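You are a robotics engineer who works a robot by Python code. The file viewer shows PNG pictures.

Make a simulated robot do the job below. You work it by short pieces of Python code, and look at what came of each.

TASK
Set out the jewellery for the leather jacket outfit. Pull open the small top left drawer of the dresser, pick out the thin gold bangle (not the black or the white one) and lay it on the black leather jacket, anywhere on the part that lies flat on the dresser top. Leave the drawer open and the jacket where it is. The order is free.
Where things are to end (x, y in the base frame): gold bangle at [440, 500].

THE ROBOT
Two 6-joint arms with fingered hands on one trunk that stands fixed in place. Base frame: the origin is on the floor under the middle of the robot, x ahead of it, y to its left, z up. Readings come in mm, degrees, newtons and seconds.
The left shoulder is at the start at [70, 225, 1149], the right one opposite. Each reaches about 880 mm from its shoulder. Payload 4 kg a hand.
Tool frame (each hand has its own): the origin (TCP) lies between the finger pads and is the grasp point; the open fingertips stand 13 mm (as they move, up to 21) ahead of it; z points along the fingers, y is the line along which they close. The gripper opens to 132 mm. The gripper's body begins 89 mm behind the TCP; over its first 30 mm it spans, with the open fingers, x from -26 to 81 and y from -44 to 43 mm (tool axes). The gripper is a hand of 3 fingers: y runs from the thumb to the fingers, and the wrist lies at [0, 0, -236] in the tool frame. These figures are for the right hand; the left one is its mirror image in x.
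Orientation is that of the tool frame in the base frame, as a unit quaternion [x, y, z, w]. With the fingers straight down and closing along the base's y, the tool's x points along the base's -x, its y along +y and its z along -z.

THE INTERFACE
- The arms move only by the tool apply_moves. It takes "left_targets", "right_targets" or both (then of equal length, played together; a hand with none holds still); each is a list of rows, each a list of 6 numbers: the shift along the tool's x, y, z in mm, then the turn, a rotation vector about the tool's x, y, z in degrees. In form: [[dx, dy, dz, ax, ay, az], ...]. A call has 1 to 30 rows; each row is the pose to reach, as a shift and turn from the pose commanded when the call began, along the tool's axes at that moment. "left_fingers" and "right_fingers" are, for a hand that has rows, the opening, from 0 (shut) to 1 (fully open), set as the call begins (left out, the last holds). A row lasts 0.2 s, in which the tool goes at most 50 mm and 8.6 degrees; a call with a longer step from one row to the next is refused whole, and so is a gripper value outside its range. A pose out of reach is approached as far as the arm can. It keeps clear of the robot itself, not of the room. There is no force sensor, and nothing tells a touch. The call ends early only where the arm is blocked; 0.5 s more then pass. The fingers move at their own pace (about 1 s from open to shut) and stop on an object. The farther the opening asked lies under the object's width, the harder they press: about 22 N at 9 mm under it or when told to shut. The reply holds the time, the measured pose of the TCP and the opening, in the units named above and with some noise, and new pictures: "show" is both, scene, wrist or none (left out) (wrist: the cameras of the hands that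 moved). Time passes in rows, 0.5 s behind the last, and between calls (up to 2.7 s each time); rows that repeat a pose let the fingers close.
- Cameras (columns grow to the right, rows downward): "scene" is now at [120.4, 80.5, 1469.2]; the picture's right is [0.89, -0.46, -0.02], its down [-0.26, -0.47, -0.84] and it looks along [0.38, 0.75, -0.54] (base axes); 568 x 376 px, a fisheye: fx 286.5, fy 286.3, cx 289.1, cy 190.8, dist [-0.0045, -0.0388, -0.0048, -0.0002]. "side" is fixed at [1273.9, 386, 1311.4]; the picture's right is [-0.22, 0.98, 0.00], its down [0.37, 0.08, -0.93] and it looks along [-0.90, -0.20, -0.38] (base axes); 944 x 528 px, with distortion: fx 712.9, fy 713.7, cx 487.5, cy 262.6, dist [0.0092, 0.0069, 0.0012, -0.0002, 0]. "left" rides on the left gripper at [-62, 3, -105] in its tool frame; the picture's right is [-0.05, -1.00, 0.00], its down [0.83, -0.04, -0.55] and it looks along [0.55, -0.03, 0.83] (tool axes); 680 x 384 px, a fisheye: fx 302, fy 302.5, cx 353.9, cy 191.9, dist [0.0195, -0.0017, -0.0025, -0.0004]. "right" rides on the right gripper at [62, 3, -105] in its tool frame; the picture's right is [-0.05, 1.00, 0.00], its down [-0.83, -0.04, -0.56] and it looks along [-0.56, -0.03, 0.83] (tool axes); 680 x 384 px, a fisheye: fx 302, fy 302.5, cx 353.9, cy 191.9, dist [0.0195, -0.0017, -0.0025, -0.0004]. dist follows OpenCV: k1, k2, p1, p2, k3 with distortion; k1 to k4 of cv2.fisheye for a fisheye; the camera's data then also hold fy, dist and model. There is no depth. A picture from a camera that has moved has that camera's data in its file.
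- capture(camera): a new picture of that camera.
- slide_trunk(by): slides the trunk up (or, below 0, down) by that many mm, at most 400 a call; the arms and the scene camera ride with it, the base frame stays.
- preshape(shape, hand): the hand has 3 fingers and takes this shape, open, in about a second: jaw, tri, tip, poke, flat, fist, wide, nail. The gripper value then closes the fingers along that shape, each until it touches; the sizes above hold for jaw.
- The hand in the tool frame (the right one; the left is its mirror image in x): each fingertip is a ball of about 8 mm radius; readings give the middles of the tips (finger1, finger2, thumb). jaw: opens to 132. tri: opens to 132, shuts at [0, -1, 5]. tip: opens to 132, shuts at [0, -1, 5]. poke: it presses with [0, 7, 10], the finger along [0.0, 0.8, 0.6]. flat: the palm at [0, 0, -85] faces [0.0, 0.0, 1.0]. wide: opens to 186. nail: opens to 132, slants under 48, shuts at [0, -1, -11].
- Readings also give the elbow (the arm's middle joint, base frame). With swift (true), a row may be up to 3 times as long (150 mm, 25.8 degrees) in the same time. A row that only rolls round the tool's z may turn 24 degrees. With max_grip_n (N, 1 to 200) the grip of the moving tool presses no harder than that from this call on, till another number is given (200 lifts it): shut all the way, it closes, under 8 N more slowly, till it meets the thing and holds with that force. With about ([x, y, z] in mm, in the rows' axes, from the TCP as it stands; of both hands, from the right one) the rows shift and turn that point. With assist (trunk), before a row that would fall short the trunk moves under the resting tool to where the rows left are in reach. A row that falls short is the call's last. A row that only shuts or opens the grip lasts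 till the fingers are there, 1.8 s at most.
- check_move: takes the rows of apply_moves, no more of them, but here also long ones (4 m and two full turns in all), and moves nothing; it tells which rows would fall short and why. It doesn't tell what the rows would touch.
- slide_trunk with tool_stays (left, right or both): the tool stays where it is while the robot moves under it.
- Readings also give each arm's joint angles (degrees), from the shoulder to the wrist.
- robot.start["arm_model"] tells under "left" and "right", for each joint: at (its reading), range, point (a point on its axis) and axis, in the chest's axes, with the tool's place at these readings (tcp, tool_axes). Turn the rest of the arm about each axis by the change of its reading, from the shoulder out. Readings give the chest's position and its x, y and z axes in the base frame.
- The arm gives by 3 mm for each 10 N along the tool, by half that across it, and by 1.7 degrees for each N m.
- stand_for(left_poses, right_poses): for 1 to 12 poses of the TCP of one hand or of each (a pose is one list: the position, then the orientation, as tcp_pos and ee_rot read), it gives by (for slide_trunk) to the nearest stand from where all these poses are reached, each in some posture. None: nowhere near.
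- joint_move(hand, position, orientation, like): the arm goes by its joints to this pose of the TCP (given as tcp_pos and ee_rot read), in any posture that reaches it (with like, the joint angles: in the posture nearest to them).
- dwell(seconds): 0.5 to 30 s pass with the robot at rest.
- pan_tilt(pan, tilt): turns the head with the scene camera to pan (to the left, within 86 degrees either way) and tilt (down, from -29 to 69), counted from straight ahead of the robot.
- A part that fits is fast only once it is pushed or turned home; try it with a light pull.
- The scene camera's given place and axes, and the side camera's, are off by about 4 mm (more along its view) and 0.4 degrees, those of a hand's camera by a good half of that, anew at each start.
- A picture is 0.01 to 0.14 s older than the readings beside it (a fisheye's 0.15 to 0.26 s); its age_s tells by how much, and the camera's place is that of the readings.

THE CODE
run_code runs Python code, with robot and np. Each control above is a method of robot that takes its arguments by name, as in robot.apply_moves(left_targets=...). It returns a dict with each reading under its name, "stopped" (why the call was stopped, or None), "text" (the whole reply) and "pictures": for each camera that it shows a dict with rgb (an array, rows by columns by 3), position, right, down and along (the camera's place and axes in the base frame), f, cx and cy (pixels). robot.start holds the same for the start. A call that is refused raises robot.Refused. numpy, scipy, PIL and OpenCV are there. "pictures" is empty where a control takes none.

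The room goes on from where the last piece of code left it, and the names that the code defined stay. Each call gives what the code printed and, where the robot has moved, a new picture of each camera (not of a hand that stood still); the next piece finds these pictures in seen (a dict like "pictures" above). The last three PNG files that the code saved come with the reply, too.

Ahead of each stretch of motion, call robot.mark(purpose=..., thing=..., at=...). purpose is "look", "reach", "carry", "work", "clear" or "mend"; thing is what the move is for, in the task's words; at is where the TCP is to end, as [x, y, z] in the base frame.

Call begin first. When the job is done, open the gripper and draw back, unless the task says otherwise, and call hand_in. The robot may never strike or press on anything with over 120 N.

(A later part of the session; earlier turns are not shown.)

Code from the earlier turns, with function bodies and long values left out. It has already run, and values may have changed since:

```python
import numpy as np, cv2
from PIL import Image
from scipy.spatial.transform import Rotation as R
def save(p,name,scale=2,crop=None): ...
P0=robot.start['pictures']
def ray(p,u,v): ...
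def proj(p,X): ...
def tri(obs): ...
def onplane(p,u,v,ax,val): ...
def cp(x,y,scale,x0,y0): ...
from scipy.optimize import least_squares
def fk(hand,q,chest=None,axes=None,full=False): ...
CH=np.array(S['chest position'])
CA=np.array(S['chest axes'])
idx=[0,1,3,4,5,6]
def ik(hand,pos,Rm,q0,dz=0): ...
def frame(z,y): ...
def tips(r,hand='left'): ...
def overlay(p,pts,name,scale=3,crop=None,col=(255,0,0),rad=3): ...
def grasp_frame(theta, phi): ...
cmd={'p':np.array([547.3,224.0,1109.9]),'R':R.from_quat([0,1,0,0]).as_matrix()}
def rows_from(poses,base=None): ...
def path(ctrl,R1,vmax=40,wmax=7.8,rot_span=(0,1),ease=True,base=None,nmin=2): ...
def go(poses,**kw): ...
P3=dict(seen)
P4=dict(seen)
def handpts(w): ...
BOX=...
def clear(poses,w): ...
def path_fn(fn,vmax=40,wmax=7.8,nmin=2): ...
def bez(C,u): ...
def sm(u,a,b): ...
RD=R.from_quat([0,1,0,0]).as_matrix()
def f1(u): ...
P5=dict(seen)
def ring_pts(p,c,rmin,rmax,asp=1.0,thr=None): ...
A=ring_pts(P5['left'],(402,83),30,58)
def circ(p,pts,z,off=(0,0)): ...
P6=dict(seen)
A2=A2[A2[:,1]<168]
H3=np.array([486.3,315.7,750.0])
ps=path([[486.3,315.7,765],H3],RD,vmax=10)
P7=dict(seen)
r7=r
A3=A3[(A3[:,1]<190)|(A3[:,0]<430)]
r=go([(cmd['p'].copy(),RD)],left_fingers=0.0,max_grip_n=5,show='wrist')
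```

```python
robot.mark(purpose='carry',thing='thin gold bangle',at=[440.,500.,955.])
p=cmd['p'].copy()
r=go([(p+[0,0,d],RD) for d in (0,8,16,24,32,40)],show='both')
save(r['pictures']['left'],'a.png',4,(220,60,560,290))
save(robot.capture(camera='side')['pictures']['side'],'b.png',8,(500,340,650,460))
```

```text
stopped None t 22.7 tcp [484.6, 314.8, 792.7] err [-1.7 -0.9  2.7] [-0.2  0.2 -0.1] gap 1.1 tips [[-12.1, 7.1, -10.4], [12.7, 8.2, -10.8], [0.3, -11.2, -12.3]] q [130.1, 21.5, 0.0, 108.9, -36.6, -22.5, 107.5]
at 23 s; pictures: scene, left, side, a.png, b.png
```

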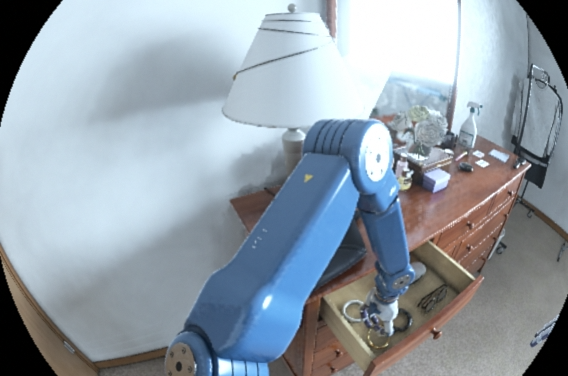

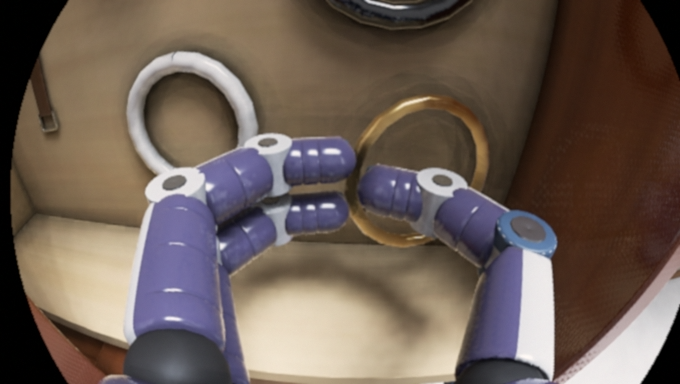

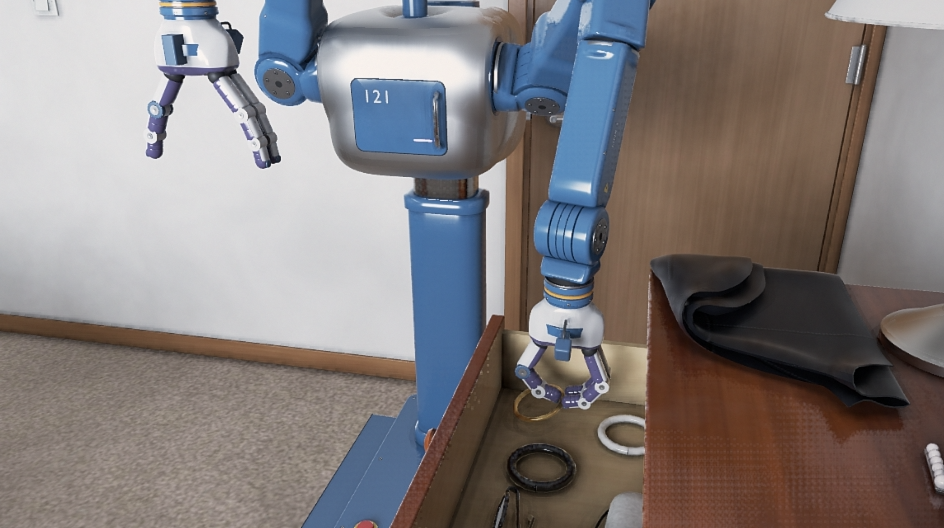

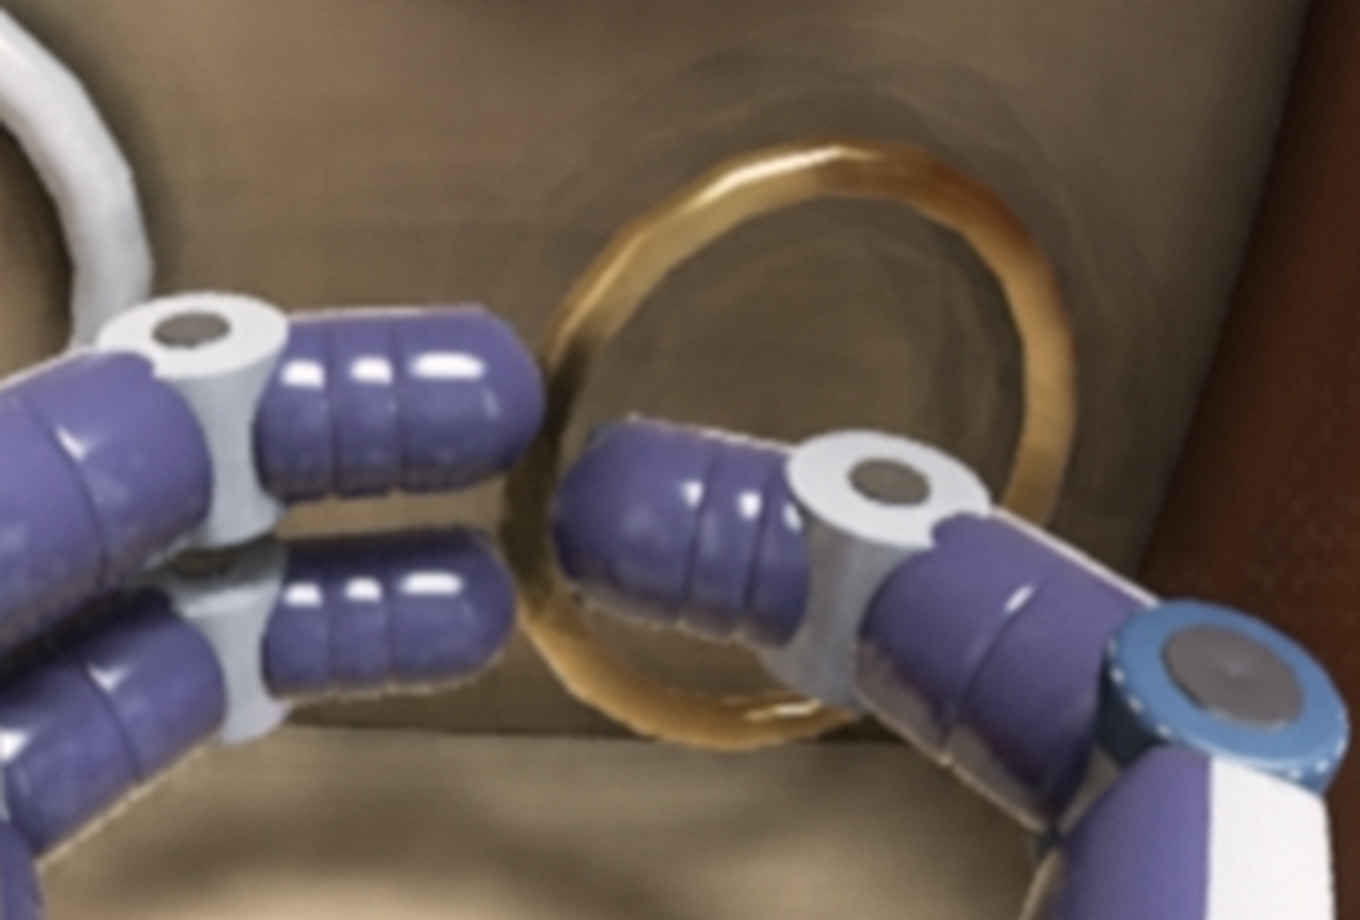

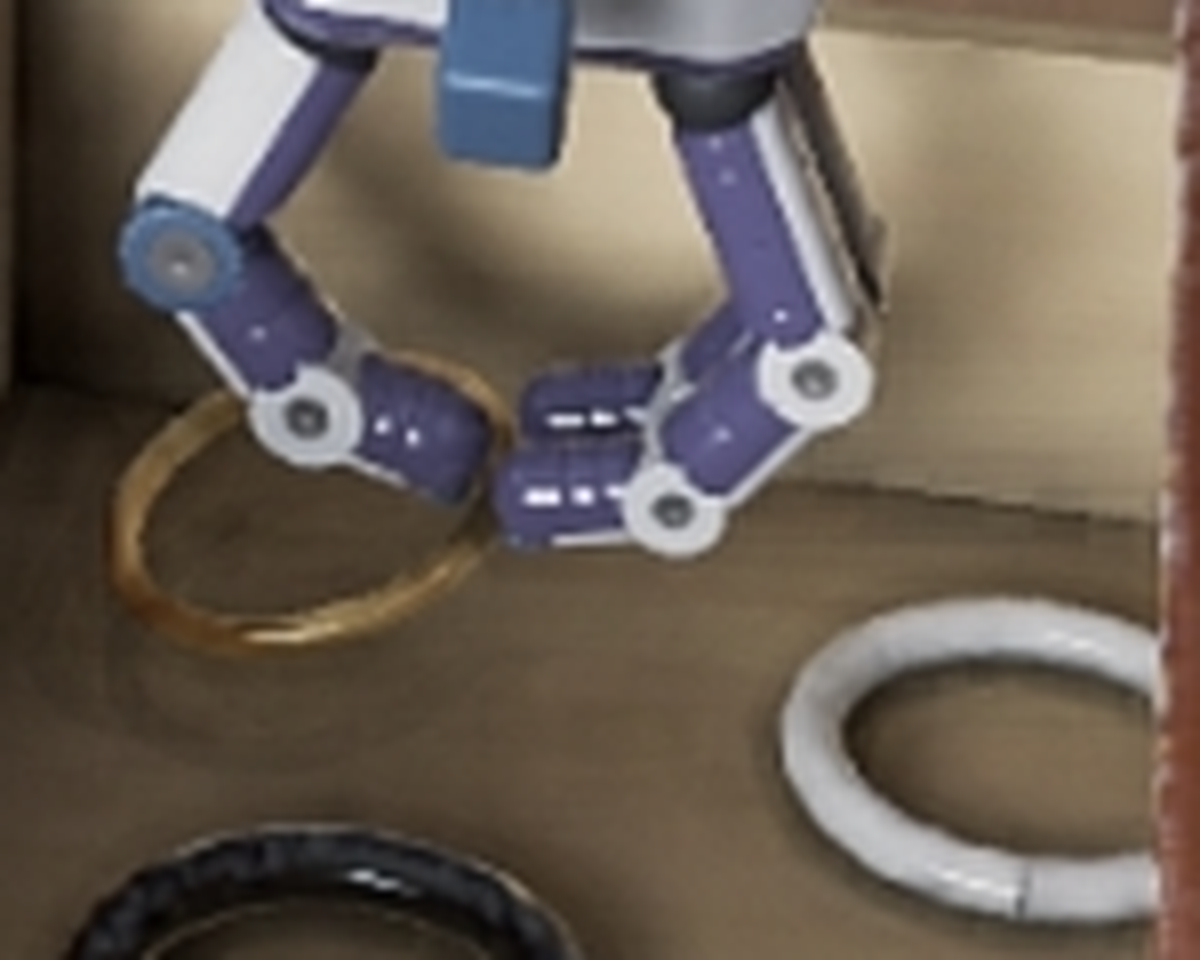

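```python
P8=dict(seen); r8=r
def fit_ring(p,pix,x0,Rr=33.0):
    rs=[ray(p,u,v) for u,v in pix]
    def f(k):
        c=k[:3]; n=R.from_rotvec([k[3],k[4],0]).apply([0,0,1.]); e=[]
        for o,w in rs:
            t=((c-o)@n)/(w@n); e.append(np.linalg.norm(o+t*w-c)-Rr)
        return e
    s=least_squares(f,x0,loss='soft_l1'); return s.x[:3],np.degrees(s.x[3:]),np.abs(s.fun).mean()
pix=[cp(a,b,4,220,60) for a,b in [(590,320),(640,255),(720,197),(830,168),(930,182),(1005,240),(1042,320),(1050,400),(1035,490),(820,722),(740,728),(660,715),(590,678),(545,620),(525,520)]]
print(fit_ring(P8['left'],pix,[484,285,785,.3,0]))
# camera offsets from known points
for nm,X,px in [('gold',[483.3,285.7,758.5],cp(642,845,6,270,200)),('knob',[611.7,177,799],cp(1003,808,6,270,200))]:
    print(nm,proj(P5['scene'],X),px)
print('side',proj(P5['side'],[483.3,285.7,758.5]),(539,421.5))
def enh(p,name,scale,crop,g=3.0):
    im=np.asarray(p['rgb']).astype(float)[crop[1]:crop[3],crop[0]:crop[2]]
    im=np.clip((im-15)*g,0,255).astype(np.uint8); Image.fromarray(im).resize((im.shape[1]*scale,im.shape[0]*scale),Image.BICUBIC).save(name)
avg=dict(P4['scene']); avg['rgb']=np.mean([P3['scene']['rgb'],P4['scene']['rgb']],axis=0)
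enh(avg,'a.png',8,(240,200,380,330))
avs=dict(P4['side']); avs['rgb']=np.mean([q['side']['rgb'] for q in (P3,P4,P5,P6,P7)],axis=0)
enh(avs,'b.png',5,(640,240,920,420),2.5)
enh(P0['left'],'c.png',5,(20,20,250,270),2.5)
```

```text
(array([481.1, 286. , 786. ]), array([17.8,  8.9]), np.float64(0.2670604140512272))
gold [[377.4 340.9]] (376.5833333333333, 340.41666666666663)
knob [[438.4 335.8]] (436.75, 334.25)
side [[544.1 421.6]] (539, 421.5)
at 23 s; pictures: a.png, b.png, c.png
```

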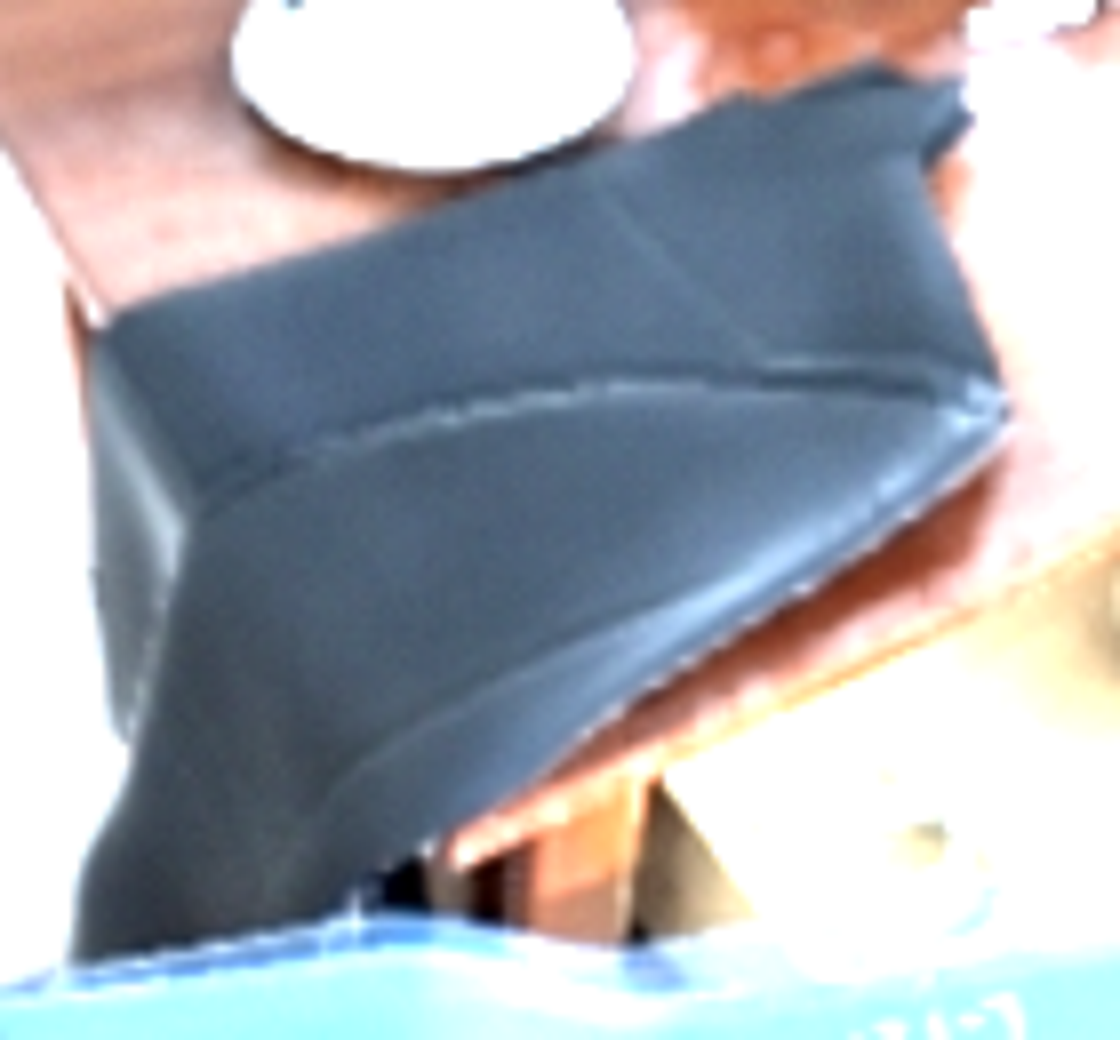

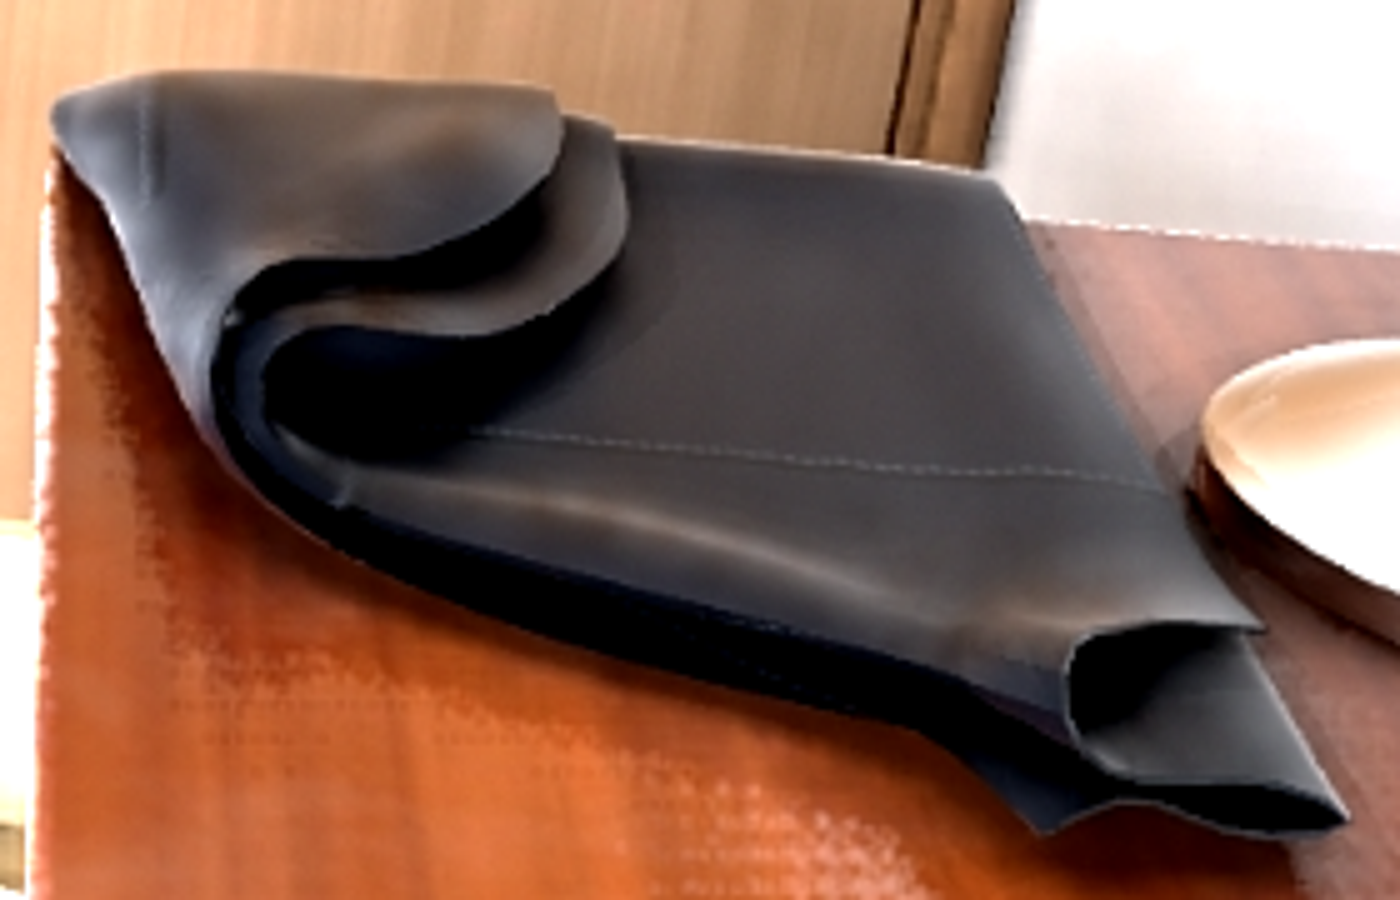

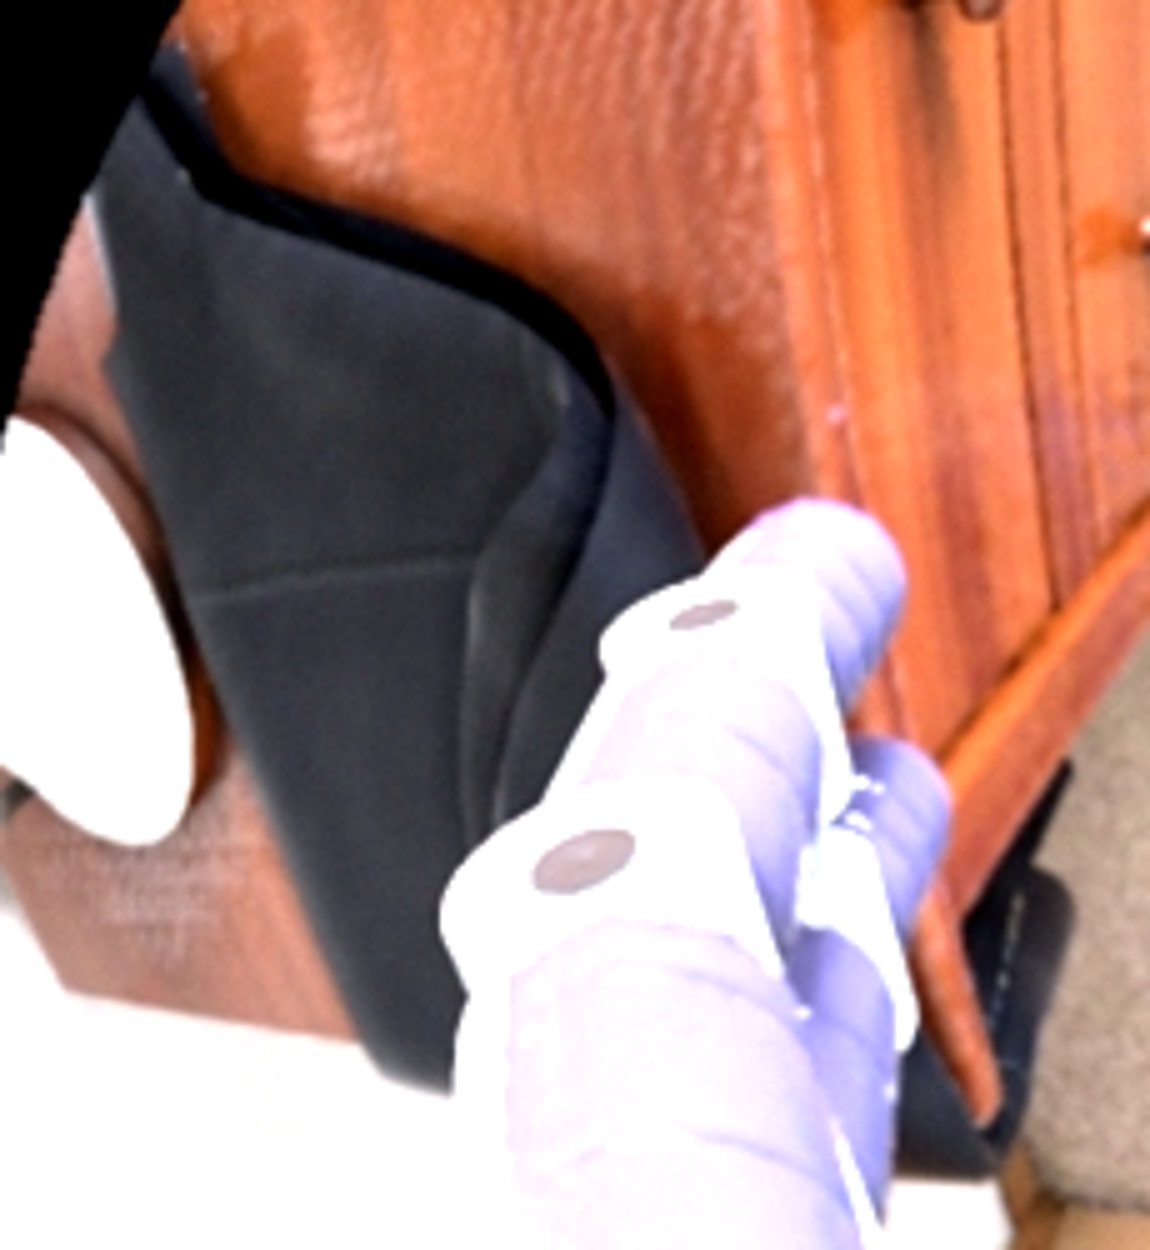

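```python
def sc(x,y): u,v=cp(x,y,8,240,200); return (P4['scene'],u+1.0,v+.5)
def sd(x,y): u,v=cp(x,y,5,640,240); return (P4['side'],u+5.2,v+.5)
def lf(x,y): u,v=cp(x,y,5,20,20); return (P0['left'],u,v)
def dens(pts,n=12):
    pts=np.array(pts,float);return np.concatenate([np.linspace(pts[i],pts[i+1],n,endpoint=False) for i in range(len(pts)-1)]+[pts[-1:]])
def match(fa,A_,fb,B_):
    Bd=dens(B_)
    for a in A_:
        res=[tri([fa(*a),fb(*b)]) for b in Bd]; i=int(np.argmin([x[1][0] for x in res])); print(a,Bd[i].round(),res[i])
top_side=[(555,92),(562,125),(550,170),(500,215),(450,243),(400,257),(330,258),(280,264),(240,290),(218,330),(210,390)]
top_scene=[(190,510),(230,485),(330,442),(440,415),(540,398),(620,385),(720,385),(800,390),(900,398),(970,410),(1000,425)]
top_left=[(495,820),(505,750),(520,690),(555,610),(590,530),(605,470),(612,410)]
print('top flap edge side/scene'); match(sd,top_side,sc,top_scene)
print('top flap edge left/scene'); match(lf,top_left,sc,top_scene)
print('seam'); match(sc,[(600,185),(680,270),(755,352)],sd,[(1160,492),(1050,472),(900,470),(700,450),(480,432)])
print('seam L'); match(lf,[(205,600),(330,575),(470,558)],sd,[(1160,492),(1050,472),(900,470),(700,450),(480,432)])
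print('corner',tri([sc(740,95),sd(1262,628)]),tri([sc(875,58),sd(1346,818)]),tri([sc(968,115),sd(1045,833)]))
print('top front corner',tri([sc(455,862),lf(985,1120)]))
print('crease'); match(sc,[(340,790),(420,725),(560,655)],sd,[(143,85),(148,150),(150,200)])
for z in (925,945,960): print(z,(proj(P4['scene'],[440,500,z])[0]-[241,200.5])*8,(proj(P4['side'],[440,500,z])[0]-[645.2,240.5])*5)
```

```text
top flap edge side/scene
(555, 92) [348. 438.] (array([335.8, 542.2, 955.5]), [0.2, 0.2])
(562, 125) [394. 426.] (array([352. , 542.5, 952.6]), [0.2, 0.2])
(550, 170) [490. 406.] (array([383.2, 536. , 952.2]), [0.2, 0.2])
(500, 215) [637. 385.] (array([426.9, 518.4, 956.6]), [0.3, 0.3])
(450, 243) [712. 385.] (array([447.4, 505.3, 957.2]), [0.2, 0.2])
(400, 257) [773. 388.] (array([462.5, 492.5, 959. ]), [0.3, 0.3])
(330, 258) [850. 394.] (array([478.9, 474.5, 964. ]), [0.3, 0.3])
(280, 264) [900. 398.] (array([489.9, 462.7, 966.3]), [0.0, 0.0])
(240, 290) [947. 406.] (array([502.1, 453.5, 964.3]), [0.0, 0.0])
(218, 330) [980. 415.] (array([513. , 448.7, 958.8]), [0.1, 0.1])
(210, 390) [1000.  425.] (array([523.3, 448.1, 948.9]), [0.4, 0.4])
top flap edge left/scene
(495, 820) [263. 471.] (array([349.6, 649.9, 834.8]), [0.0, 0.0])
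(505, 750) [190. 510.] (array([337.7, 705.6, 765. ]), [0.1, 0.1])
(520, 690) [800. 390.] (array([470.1, 488.3, 958.1]), [0.1, 0.1])
(555, 610) [900. 398.] (array([492.3, 465. , 962.9]), [0.2, 0.2])
(590, 530) [972. 411.] (array([510. , 449.4, 961.5]), [0.1, 0.1])
(605, 470) [992. 421.] (array([519.9, 449.1, 952.1]), [0.1, 0.1])
(612, 410) [1000.  425.] (array([529.6, 453.9, 940.4]), [0.5, 0.5])
seam
(600, 185) [1068.  475.] (array([487.5, 637.3, 931. ]), [0.2, 0.2])
(680, 270) [817. 462.] (array([488.7, 584.5, 928.7]), [0.0, 0.0])
(755, 352) [590. 441.] (array([488.1, 535.9, 928.1]), [0.0, 0.0])
seam L
(205, 600) [1105.  482.] (array([485.5, 645.5, 929.2]), [0.0, 0.0])
(330, 575) [800. 460.] (array([490. , 580.6, 929.2]), [0.2, 0.2])
(470, 558) [517. 435.] (array([493. , 519.3, 930.7]), [0.6, 0.6])
corner (array([561.7, 654.5, 936. ]), [1.0, 1.0]) (array([627. , 651.7, 932.3]), [0.9, 0.9]) (array([636.9, 600.6, 929.7]), [2.3, 2.3])
top front corner (array([303. , 414.3, 911.3]), [2.7, 2.7])
crease
(340, 790) [143.  85.] (array([280.7, 439.5, 926.9]), [0.3, 0.3])
(420, 725) [143.  85.] (array([307.9, 439.7, 938.5]), [2.3, 2.3])
(560, 655) [143.  85.] (array([349.8, 435.6, 953.5]), [0.1, 0.1])
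925 [691.2 469.6] [406.3 346.1]
945 [695.6 426.8] [416.6 272.1]
960 [699.  393.7] [424.6 215.7]
at 23 s; pictures: none, as the robot has not moved
```

```python
BOX['jacket']=([300,412,900],[640,660,968]); BOX['shade']=([290,556,1265],[640,920,1500])
p0=cmd['p'].copy(); H4=np.array([458,479,998.])
def Rz(a): return R.from_rotvec([0,0,np.radians(a)]).as_matrix()
def f2(u):
    return bez([p0,[486,312,930],[480,320,1030],[465,400,1015],H4],u), Rz(-90*sm(u,0.0,1.0))@RD
ps=path_fn(f2,vmax=26,wmax=7.5); print(len(ps)); print(np.array([p for p,_ in ps]))
for k,v in clear(ps,20).items(): print(k,v)
# ring clearance
Rn=R.from_rotvec(np.radians([17.8,8.9,0])); ang=np.radians(np.arange(0,360,15))
ringT=(Rn.apply(np.c_[36*np.cos(ang),36*np.sin(ang),0*ang])+[-5,-28,-8])@RD
for k,(lo,hi) in BOX.items():
    print('ring',k,[round(np.linalg.norm(np.maximum(0,np.maximum(np.array(lo)-(p+ringT@Rm.T),(p+ringT@Rm.T)-np.array(hi))),axis=1).min()) for p,Rm in ps])
q=np.array(r8['left_joint angles'])
for p,Rm in ps[3::3]+ps[-1:]:
    q,e=ik('left',p+[-15,0,8],Rm,q); print(q[idx],round(e,1),fk('left',q,CH,CA,True)[2][3])
print(robot.check_move(left_targets=rows_from(ps))['text'])
```

```text
19
[[ 486.3  315.4  801.8]
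 [ 486.1  315.1  822.2]
 [ 485.8  315.2  847. ]
 [ 485.2  316.   871.7]
 [ 484.4  317.8  896.4]
 [ 483.2  321.2  920.9]
 [ 481.8  326.3  942.6]
 [ 480.2  332.4  959.8]
 [ 478.5  339.6  973.5]
 [ 476.7  348.   984.6]
 [ 474.8  357.7  993.5]
 [ 472.7  369.  1000.2]
 [ 470.4  382.2 1004.9]
 [ 467.8  398.2 1007.6]
 [ 464.8  418.8 1007.7]
 [ 461.9  441.6 1005.2]
 [ 459.9  459.2 1002.1]
 [ 458.7  471.6  999.6]
 [ 458.   479.   998. ]]
front [38, 38, 45, 63, 75, 87, 103, 118, 132, 146, 159, 172, 185, 199, 216, 235, 248, 258, 264]
top [42, 37, 36, 34, 40, 57, 56, 58, 63, 68, 73, 78, 82, 85, 85, 82, 79, 77, 75]
side [59, 59, 58, 58, 68, 83, 99, 114, 126, 136, 144, 150, 154, 157, 157, 154, 151, 148, 146]
jacket [52, 48, 43, 39, 36, 31, 30, 38, 42, 33, 26, 23, 24, 27, 27, 24, 21, 19, 17]
shade [259, 245, 229, 215, 202, 190, 181, 169, 159, 150, 141, 131, 120, 102, 80, 57, 39, 26, 19]
ring front [31, 31, 31, 33, 39, 56, 77, 96, 113, 129, 144, 158, 173, 190, 208, 228, 242, 252, 258]
ring top [105, 95, 87, 84, 82, 79, 80, 82, 85, 87, 88, 87, 84, 81, 78, 75, 72, 69, 68]
ring side [43, 42, 41, 45, 58, 75, 91, 105, 116, 125, 133, 138, 143, 145, 145, 142, 139, 137, 136]
ring jacket [131, 117, 103, 93, 87, 82, 76, 67, 58, 50, 43, 37, 32, 26, 21, 17, 14, 11, 10]
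ring shade [516, 498, 476, 454, 432, 409, 387, 368, 351, 336, 321, 308, 296, 285, 275, 270, 268, 267, 268]
[142.6  22.8 111.5 -33.8 -33.6  98.8] 0.0 [ 276.2  350.3 1366.8]
[153.5  25.6 111.6 -33.5 -44.6  79.2] 0.0 [ 228.6  364.8 1395.6]
[159.9  30.4 109.9 -36.4 -53.2  57.2] 0.0 [ 195.4  388.6 1399.7]
[164.2  38.  107.6 -42.7 -60.7  35.6] 0.0 [ 169.9  423.7 1385.3]
[168.   50.8 103.2 -53.8 -69.9  14.4] 0.0 [ 143.6  475.1 1342. ]
[169.6  57.9  99.5 -59.8 -74.6   8.3] 0.0 [ 132.4  498.4 1312. ]
[169.6  57.9  99.5 -59.8 -74.6   8.3] 0.0 [ 132.4  498.4 1312. ]
every row is in reach
left fingertips at the last pose, as now bent (base frame): [[463.0, 468.0, 1010.0], [465.0, 492.0, 1010.0], [445.0, 480.0, 1011.0]]
at 23 s; pictures: scene, side
```

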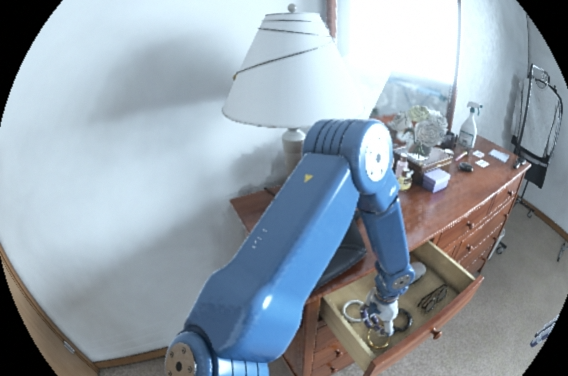

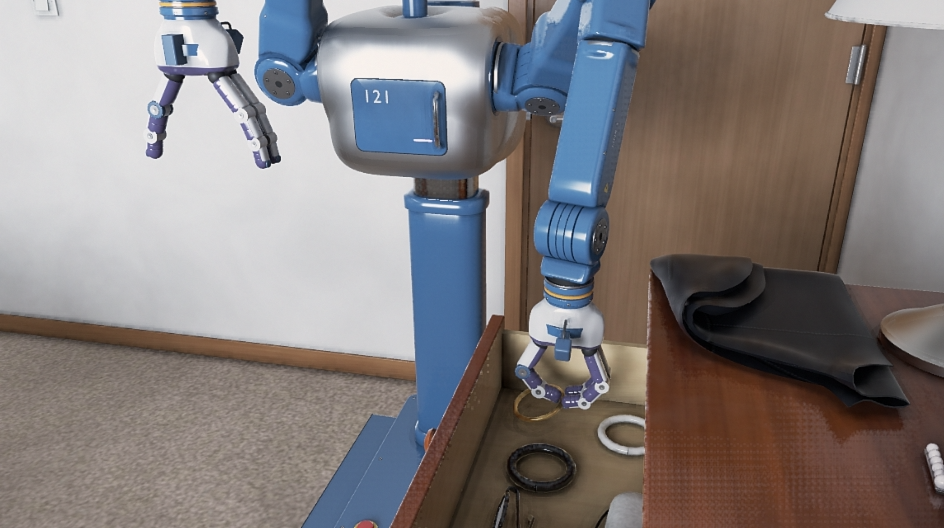

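```python
c=robot.capture(camera='left'); print(c.get('t'))
a=np.asarray(c['pictures']['left']['rgb']); b=np.asarray(P8['left']['rgb'])
Image.fromarray(np.concatenate([b[80:260,320:520],a[80:260,320:520]],1)).resize((1600,720),Image.LANCZOS).save('a.png')
Aa=ring_pts(c['pictures']['left'],(418,170),50,90); Ab=ring_pts(P8['left'],(418,170),50,90)
print(Aa[Aa[:,1]<165][:,:2].round(1).T); print(Ab[Ab[:,1]<165][:,:2].round(1).T)
```

```text
None
[[363.8 357.5 363.6 371.2 378.4 387.4 396.7 407.  418.  430.4 442.7 453.8 464.4 471.9 477.3 480.7 481.3]
 [160.4 148.  138.6 130.7 122.9 116.9 111.4 107.8 104.9  99.8 102.2 108.  114.7 124.7 135.8 147.2 158.8]]
[[363.7 357.4 363.5 371.1 378.5 387.4 396.7 407.  418.  430.4 442.7 453.8 464.4 472.1 477.3 480.8 481.3]
 [160.4 147.9 138.6 130.7 122.9 117.  111.5 107.9 105.2  99.8 102.1 107.9 114.7 124.6 135.8 147.2 158.8]]
at 23 s; pictures: a.png
```

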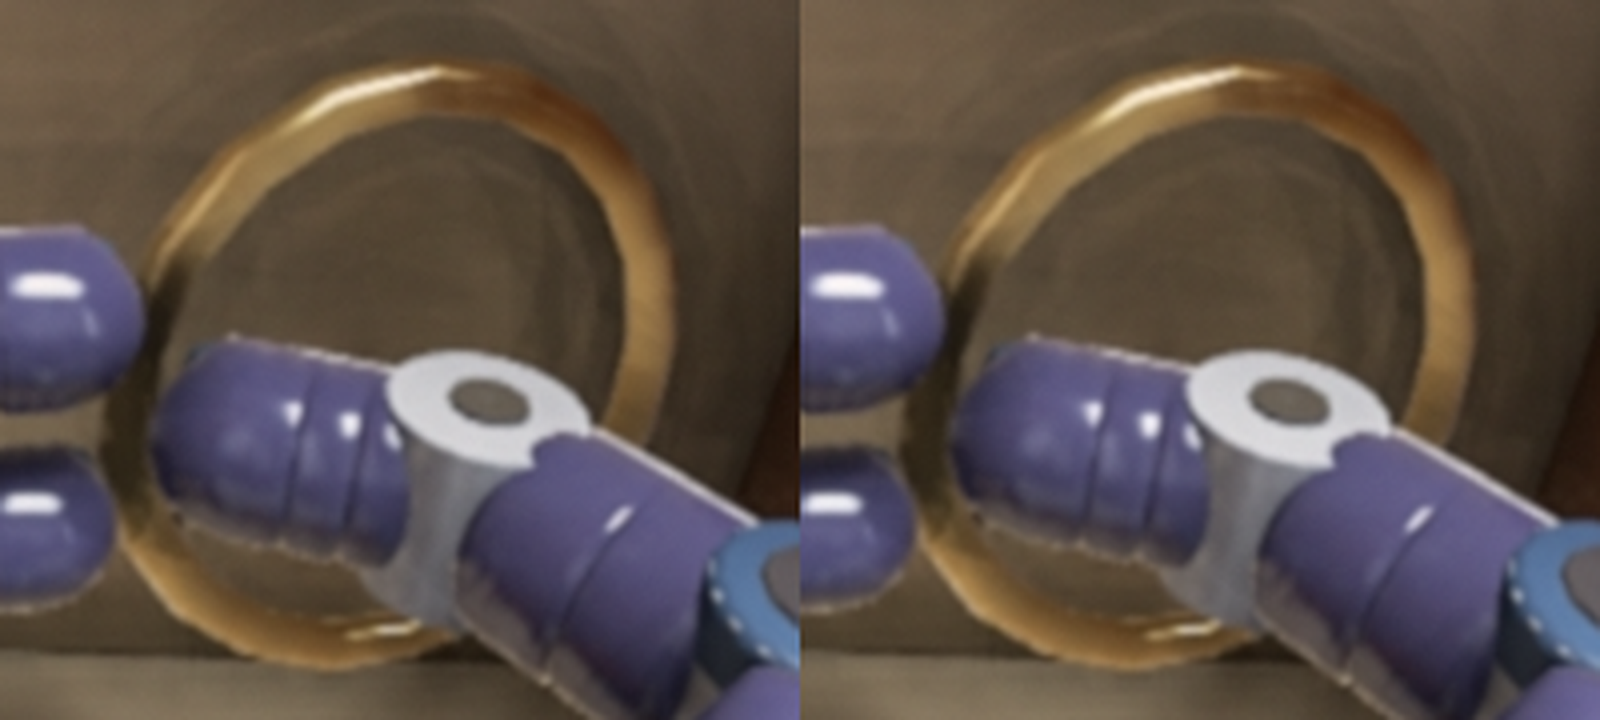

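```python
H4=np.array([459,466,1002.])
def f2(u):
    return bez([p0,[486,312,930],[480,318,1045],[465,395,1030],H4],u), Rz(-90*u)@RD
ps=path_fn(f2,vmax=26,wmax=7.5); print(len(ps))
for k,v in clear(ps,20).items(): print(k,min(v))
c=robot.check_move(left_targets=rows_from(ps)); print(c['text'])
if 'short' not in c['text']:
    robot.mark(purpose='carry',thing='thin gold bangle',at=[457.,484.,963.])
    r=go(ps)
```

```text
17
front 36
top 32
side 56
jacket 21
shade 32
every row is in reach
left fingertips at the last pose, as now bent (base frame): [[464.0, 455.0, 1014.0], [466.0, 479.0, 1014.0], [446.0, 467.0, 1015.0]]
stopped None t 26.5 tcp [458.1, 465.8, 1003.8] err [-0.9 -0.2  1.8] [-0.1  0.4  0.2] gap 0.2 tips [[-12.4, 7.0, -9.7], [11.9, 7.4, -9.9], [0.7, -10.9, -10.9]] q [171.4, 57.5, 0.0, 102.1, -59.7, -74.4, 10.6]
at 26 s; pictures: scene, left, side
```

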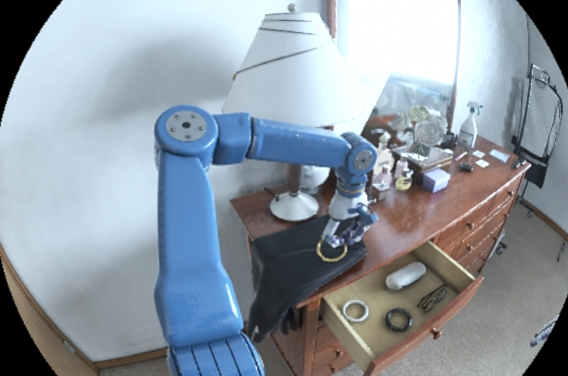

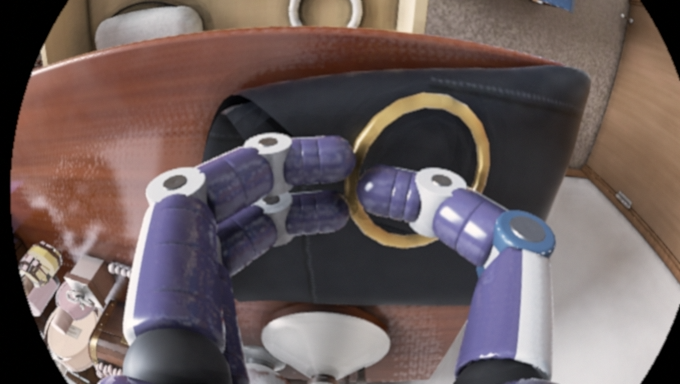

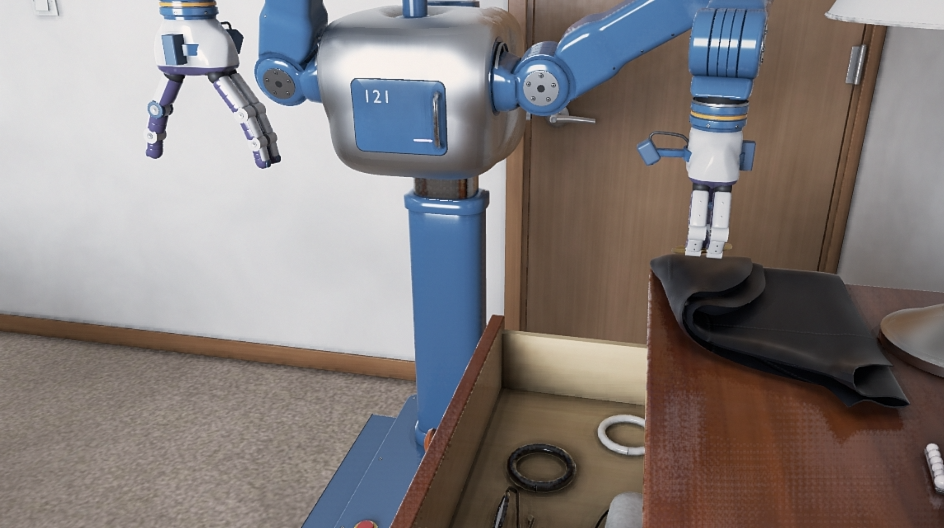

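```python
P9=dict(seen); r9=r
enh(P9['left'],'a.png',3,(170,30,620,330),2.2)
save(P9['side'],'b.png',7,(640,200,800,350))
A9=ring_pts(P9['left'],(418,170),50,90)
pix=[a[:2] for a in A9 if (a[1]<168 and a[0]>362) or (a[1]>225 and a[0]<432)]
print(len(pix)); print(fit_ring(P9['left'],pix,[430,470,996,.15,-.3]))
print(tips(r9))
E=np.array([[335.8,542.2,955.5],[383.2,536,952.2],[426.9,518.4,956.6],[447.4,505.3,957.2],[462.5,492.5,959],[478.9,474.5,964],[489.9,462.7,966.3],[502.1,453.5,964.3],[513,448.7,958.8],[523.3,448.1,948.9]])
pp=dict(P9['left']); pp['rgb']=np.clip((np.asarray(pp['rgb']).astype(float)-15)*2.2,0,255)
overlay(pp,E,'c.png',3,(170,30,620,330))
```

```text
21
(array([426.2, 467.1, 995.8]), array([ 11.5, -15.4]), np.float64(0.2357994970879088))
[[ 465.2  453.4 1013.5]
 [ 465.5  477.7 1013.6]
 [ 447.3  466.5 1014.8]]
at 26 s; pictures: a.png, b.png, c.png
```

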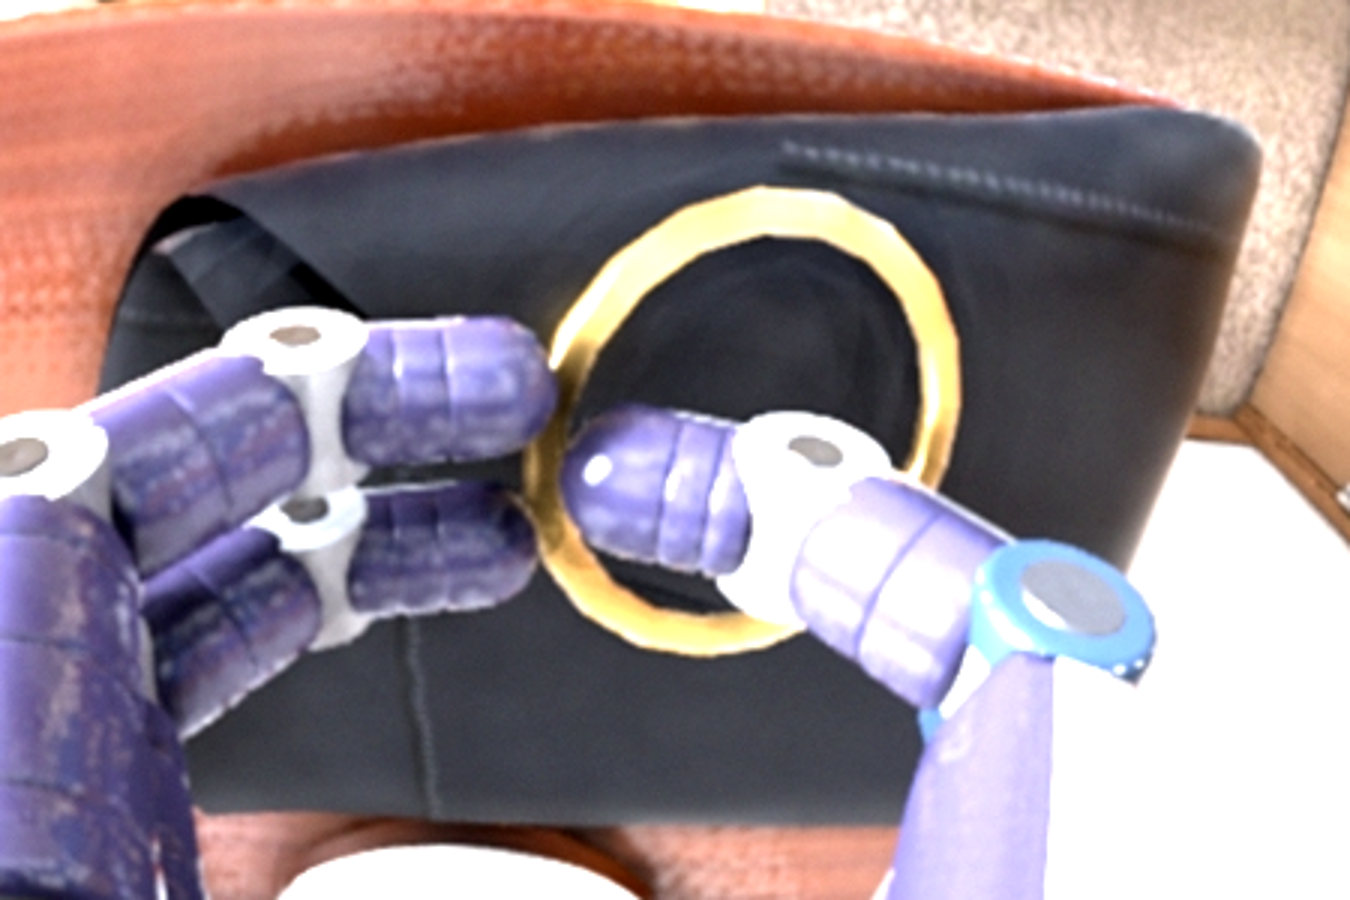

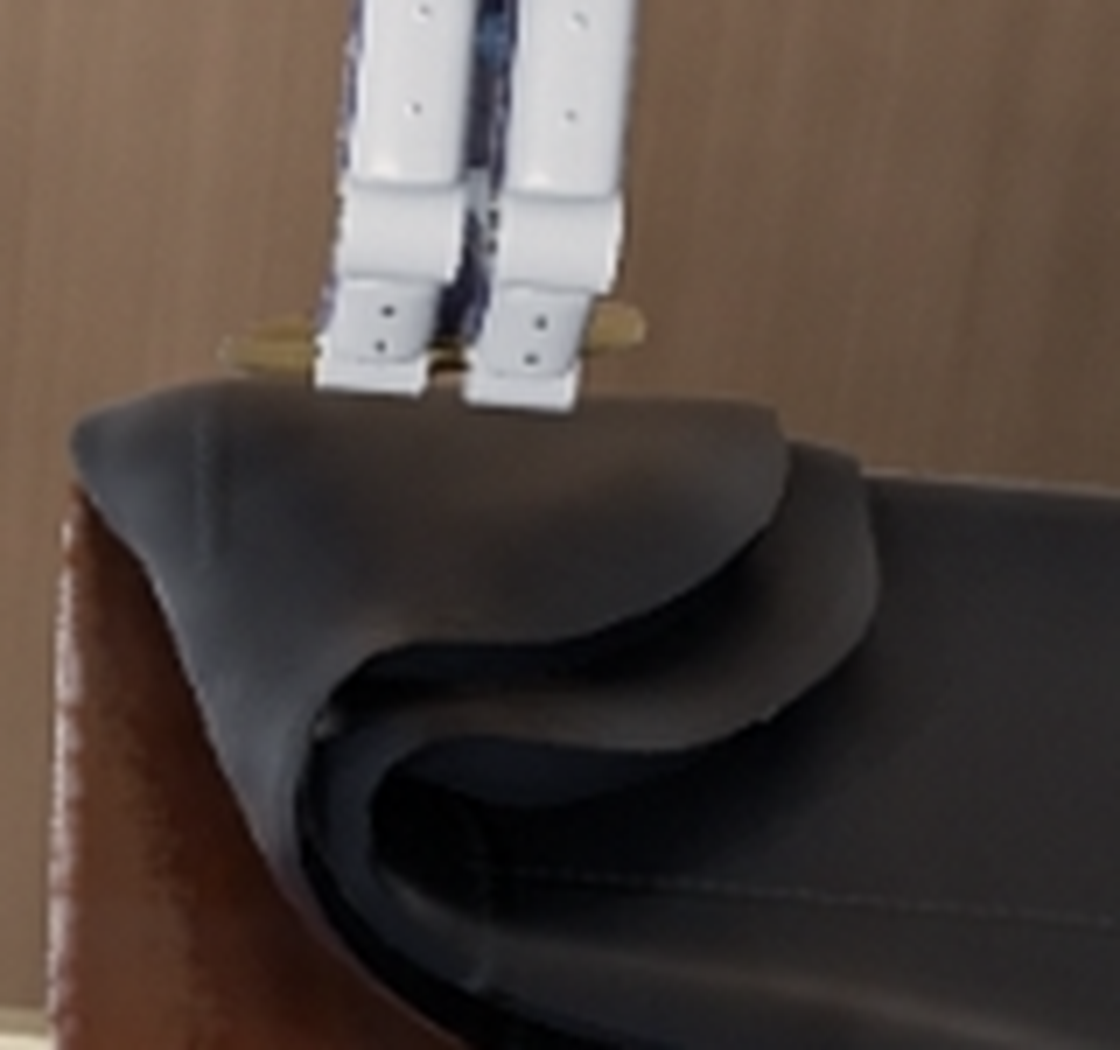

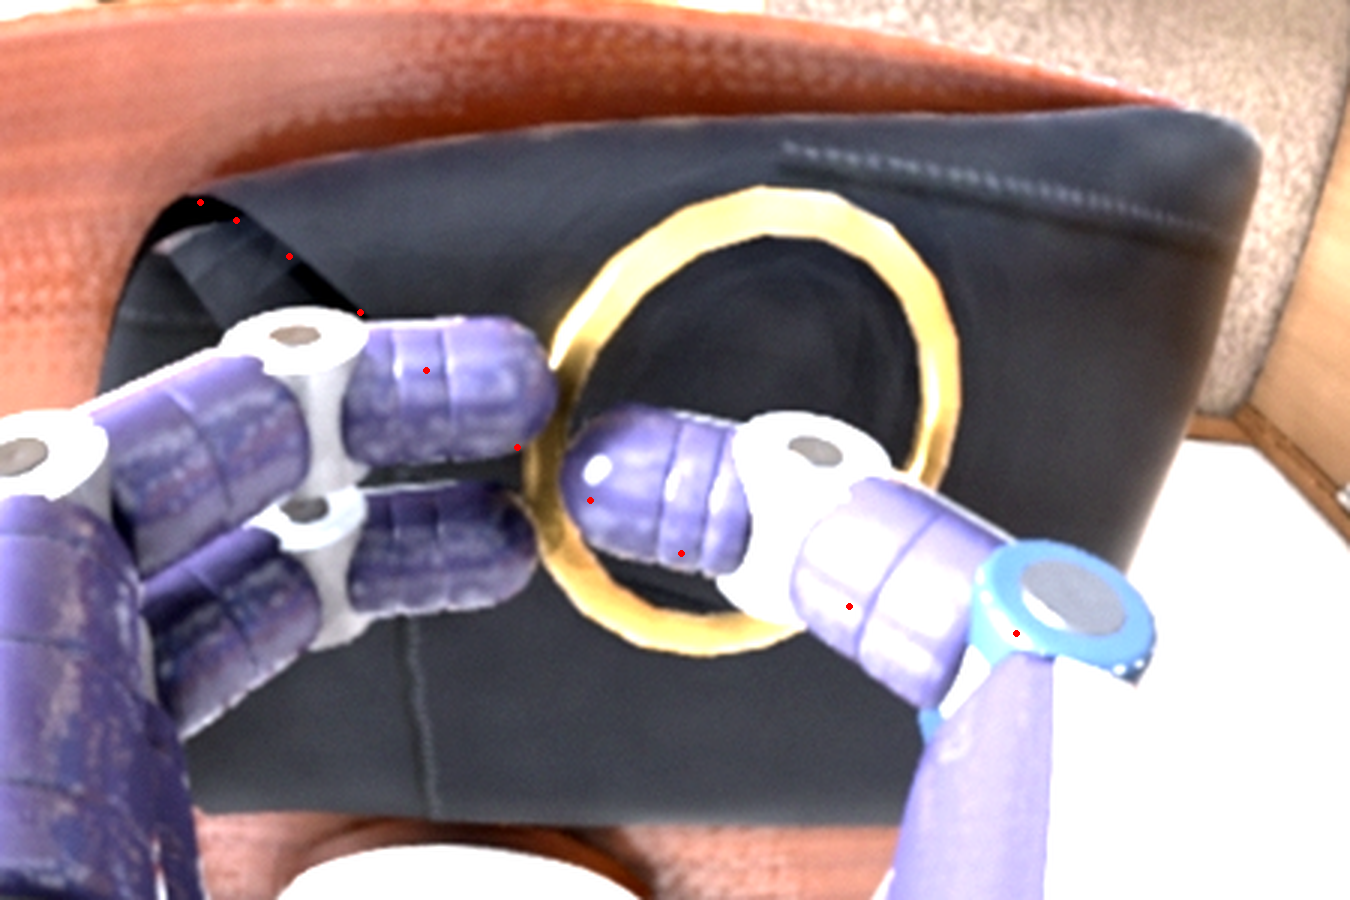

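```python
def l9(x,y): u,v=cp(x,y,3,170,30); return (P9['left'],u-1,v+4)
def s9(x,y): u,v=cp(x,y,7,640,200); return (P9['side'],u+5.2,v+.5)
print('seam end',tri([l9(785,148),s9(205,565)]))
match(l9,[(900,165),(1000,180),(1100,200),(1200,222)],s9,[(205,565),(203,480),(200,400)])
S3=np.r_[E[1:7],[tri([l9(785,148),s9(205,565)])[0]]]
k=np.linalg.lstsq(np.c_[S3[:,0]-428,S3[:,1]-488,np.ones(len(S3))],S3[:,2],rcond=None)[0]; print('plane',k*[57.3,57.3,1],S3[:,2]-np.c_[S3[:,0]-428,S3[:,1]-488,np.ones(len(S3))]@k)
R9=R.from_quat(r9['left_ee_rot']).as_matrix()
ringW=R.from_rotvec(np.radians([11.5,-15.4,0])).apply(np.c_[33*np.cos(ang),33*np.sin(ang),0*ang])+[426.8,469,995.8]
ringT=(ringW-np.array(r9['left_tcp_pos']))@R9
RP=R.from_rotvec(np.radians([-6,6,0])).as_matrix()@Rz(-90)@RD
cen=ringT.mean(0)@RP.T; print('centre offset',cen)
for tz in (975,970,966,962):
    T=np.array([428-cen[0],488-cen[1],tz]); W=T+ringT@RP.T
    gap=W[:,2]-3-np.c_[W[:,0]-428,W[:,1]-488,np.ones(len(W))]@k
    print(T,'gap min/max',gap.min().round(1),gap.max().round(1),'wrist',T-236*RP[:,2],clear([(T,RP)],20)['shade'])
```

```text
seam end (array([417.5, 436.1, 947.9]), [0.3, 0.3])
(900, 165) [203. 473.] (array([399.1, 434.7, 958.1]), [0.0, 0.0])
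(1000, 180) [202. 440.] (array([378. , 435. , 956.2]), [0.0, 0.0])
(1100, 200) [200. 400.] (array([354.2, 435.4, 955. ]), [0.2, 0.2])
(1200, 222) [200. 400.] (array([313.7, 438.2, 939.5]), [0.8, 0.8])
plane [ 10.5   4.5 954.6] [ 2.  -0.2 -2.3 -2.3  1.1  2.4 -0.7]
centre offset [-31.9   2.6  -5.2]
[459.9 485.4 975. ] gap min/max 11.5 12.9 wrist [ 484.6  510.  1208.4] [13]
[459.9 485.4 970. ] gap min/max 6.5 7.9 wrist [ 484.6  510.  1203.4] [18]
[459.9 485.4 966. ] gap min/max 2.5 3.9 wrist [ 484.6  510.  1199.4] [22]
[459.9 485.4 962. ] gap min/max -1.5 -0.1 wrist [ 484.6  510.  1195.4] [26]
at 26 s; pictures: none, as the robot has not moved
```

```python
RP=R.from_rotvec(np.radians([-5,6,0])).as_matrix()@Rz(-90)@RD
H5=np.array([460.8,485.5,963.0])
ps=path([[460.5,484,985],H5],RP,vmax=9,wmax=2.5)
print(len(ps),clear(ps,20)['shade'])
c=robot.check_move(left_targets=rows_from(ps)); print(c['text'])
if 'short' not in c['text']:
    robot.mark(purpose='carry',thing='thin gold bangle',at=list(map(float,H5)))
    r=go(ps)
```

```text
7 [26, 16, 8, 10, 18, 22, 24]
every row is in reach
left fingertips at the last pose, as now bent (base frame): [[467.0, 475.0, 974.0], [467.0, 499.0, 972.0], [449.0, 488.0, 976.0]]
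stopped None t 28.5 tcp [461.3, 486.2, 964.3] err [0.5 0.7 1.3] [ 0.   0.2 -0.1] gap 0.2 tips [[-12.4, 7.0, -9.7], [11.9, 7.4, -9.9], [0.7, -10.9, -10.9]] q [159.8, 55.7, 0.0, 92.2, -51.2, -73.6, 0.1]
at 28 s; pictures: scene, left, side
```

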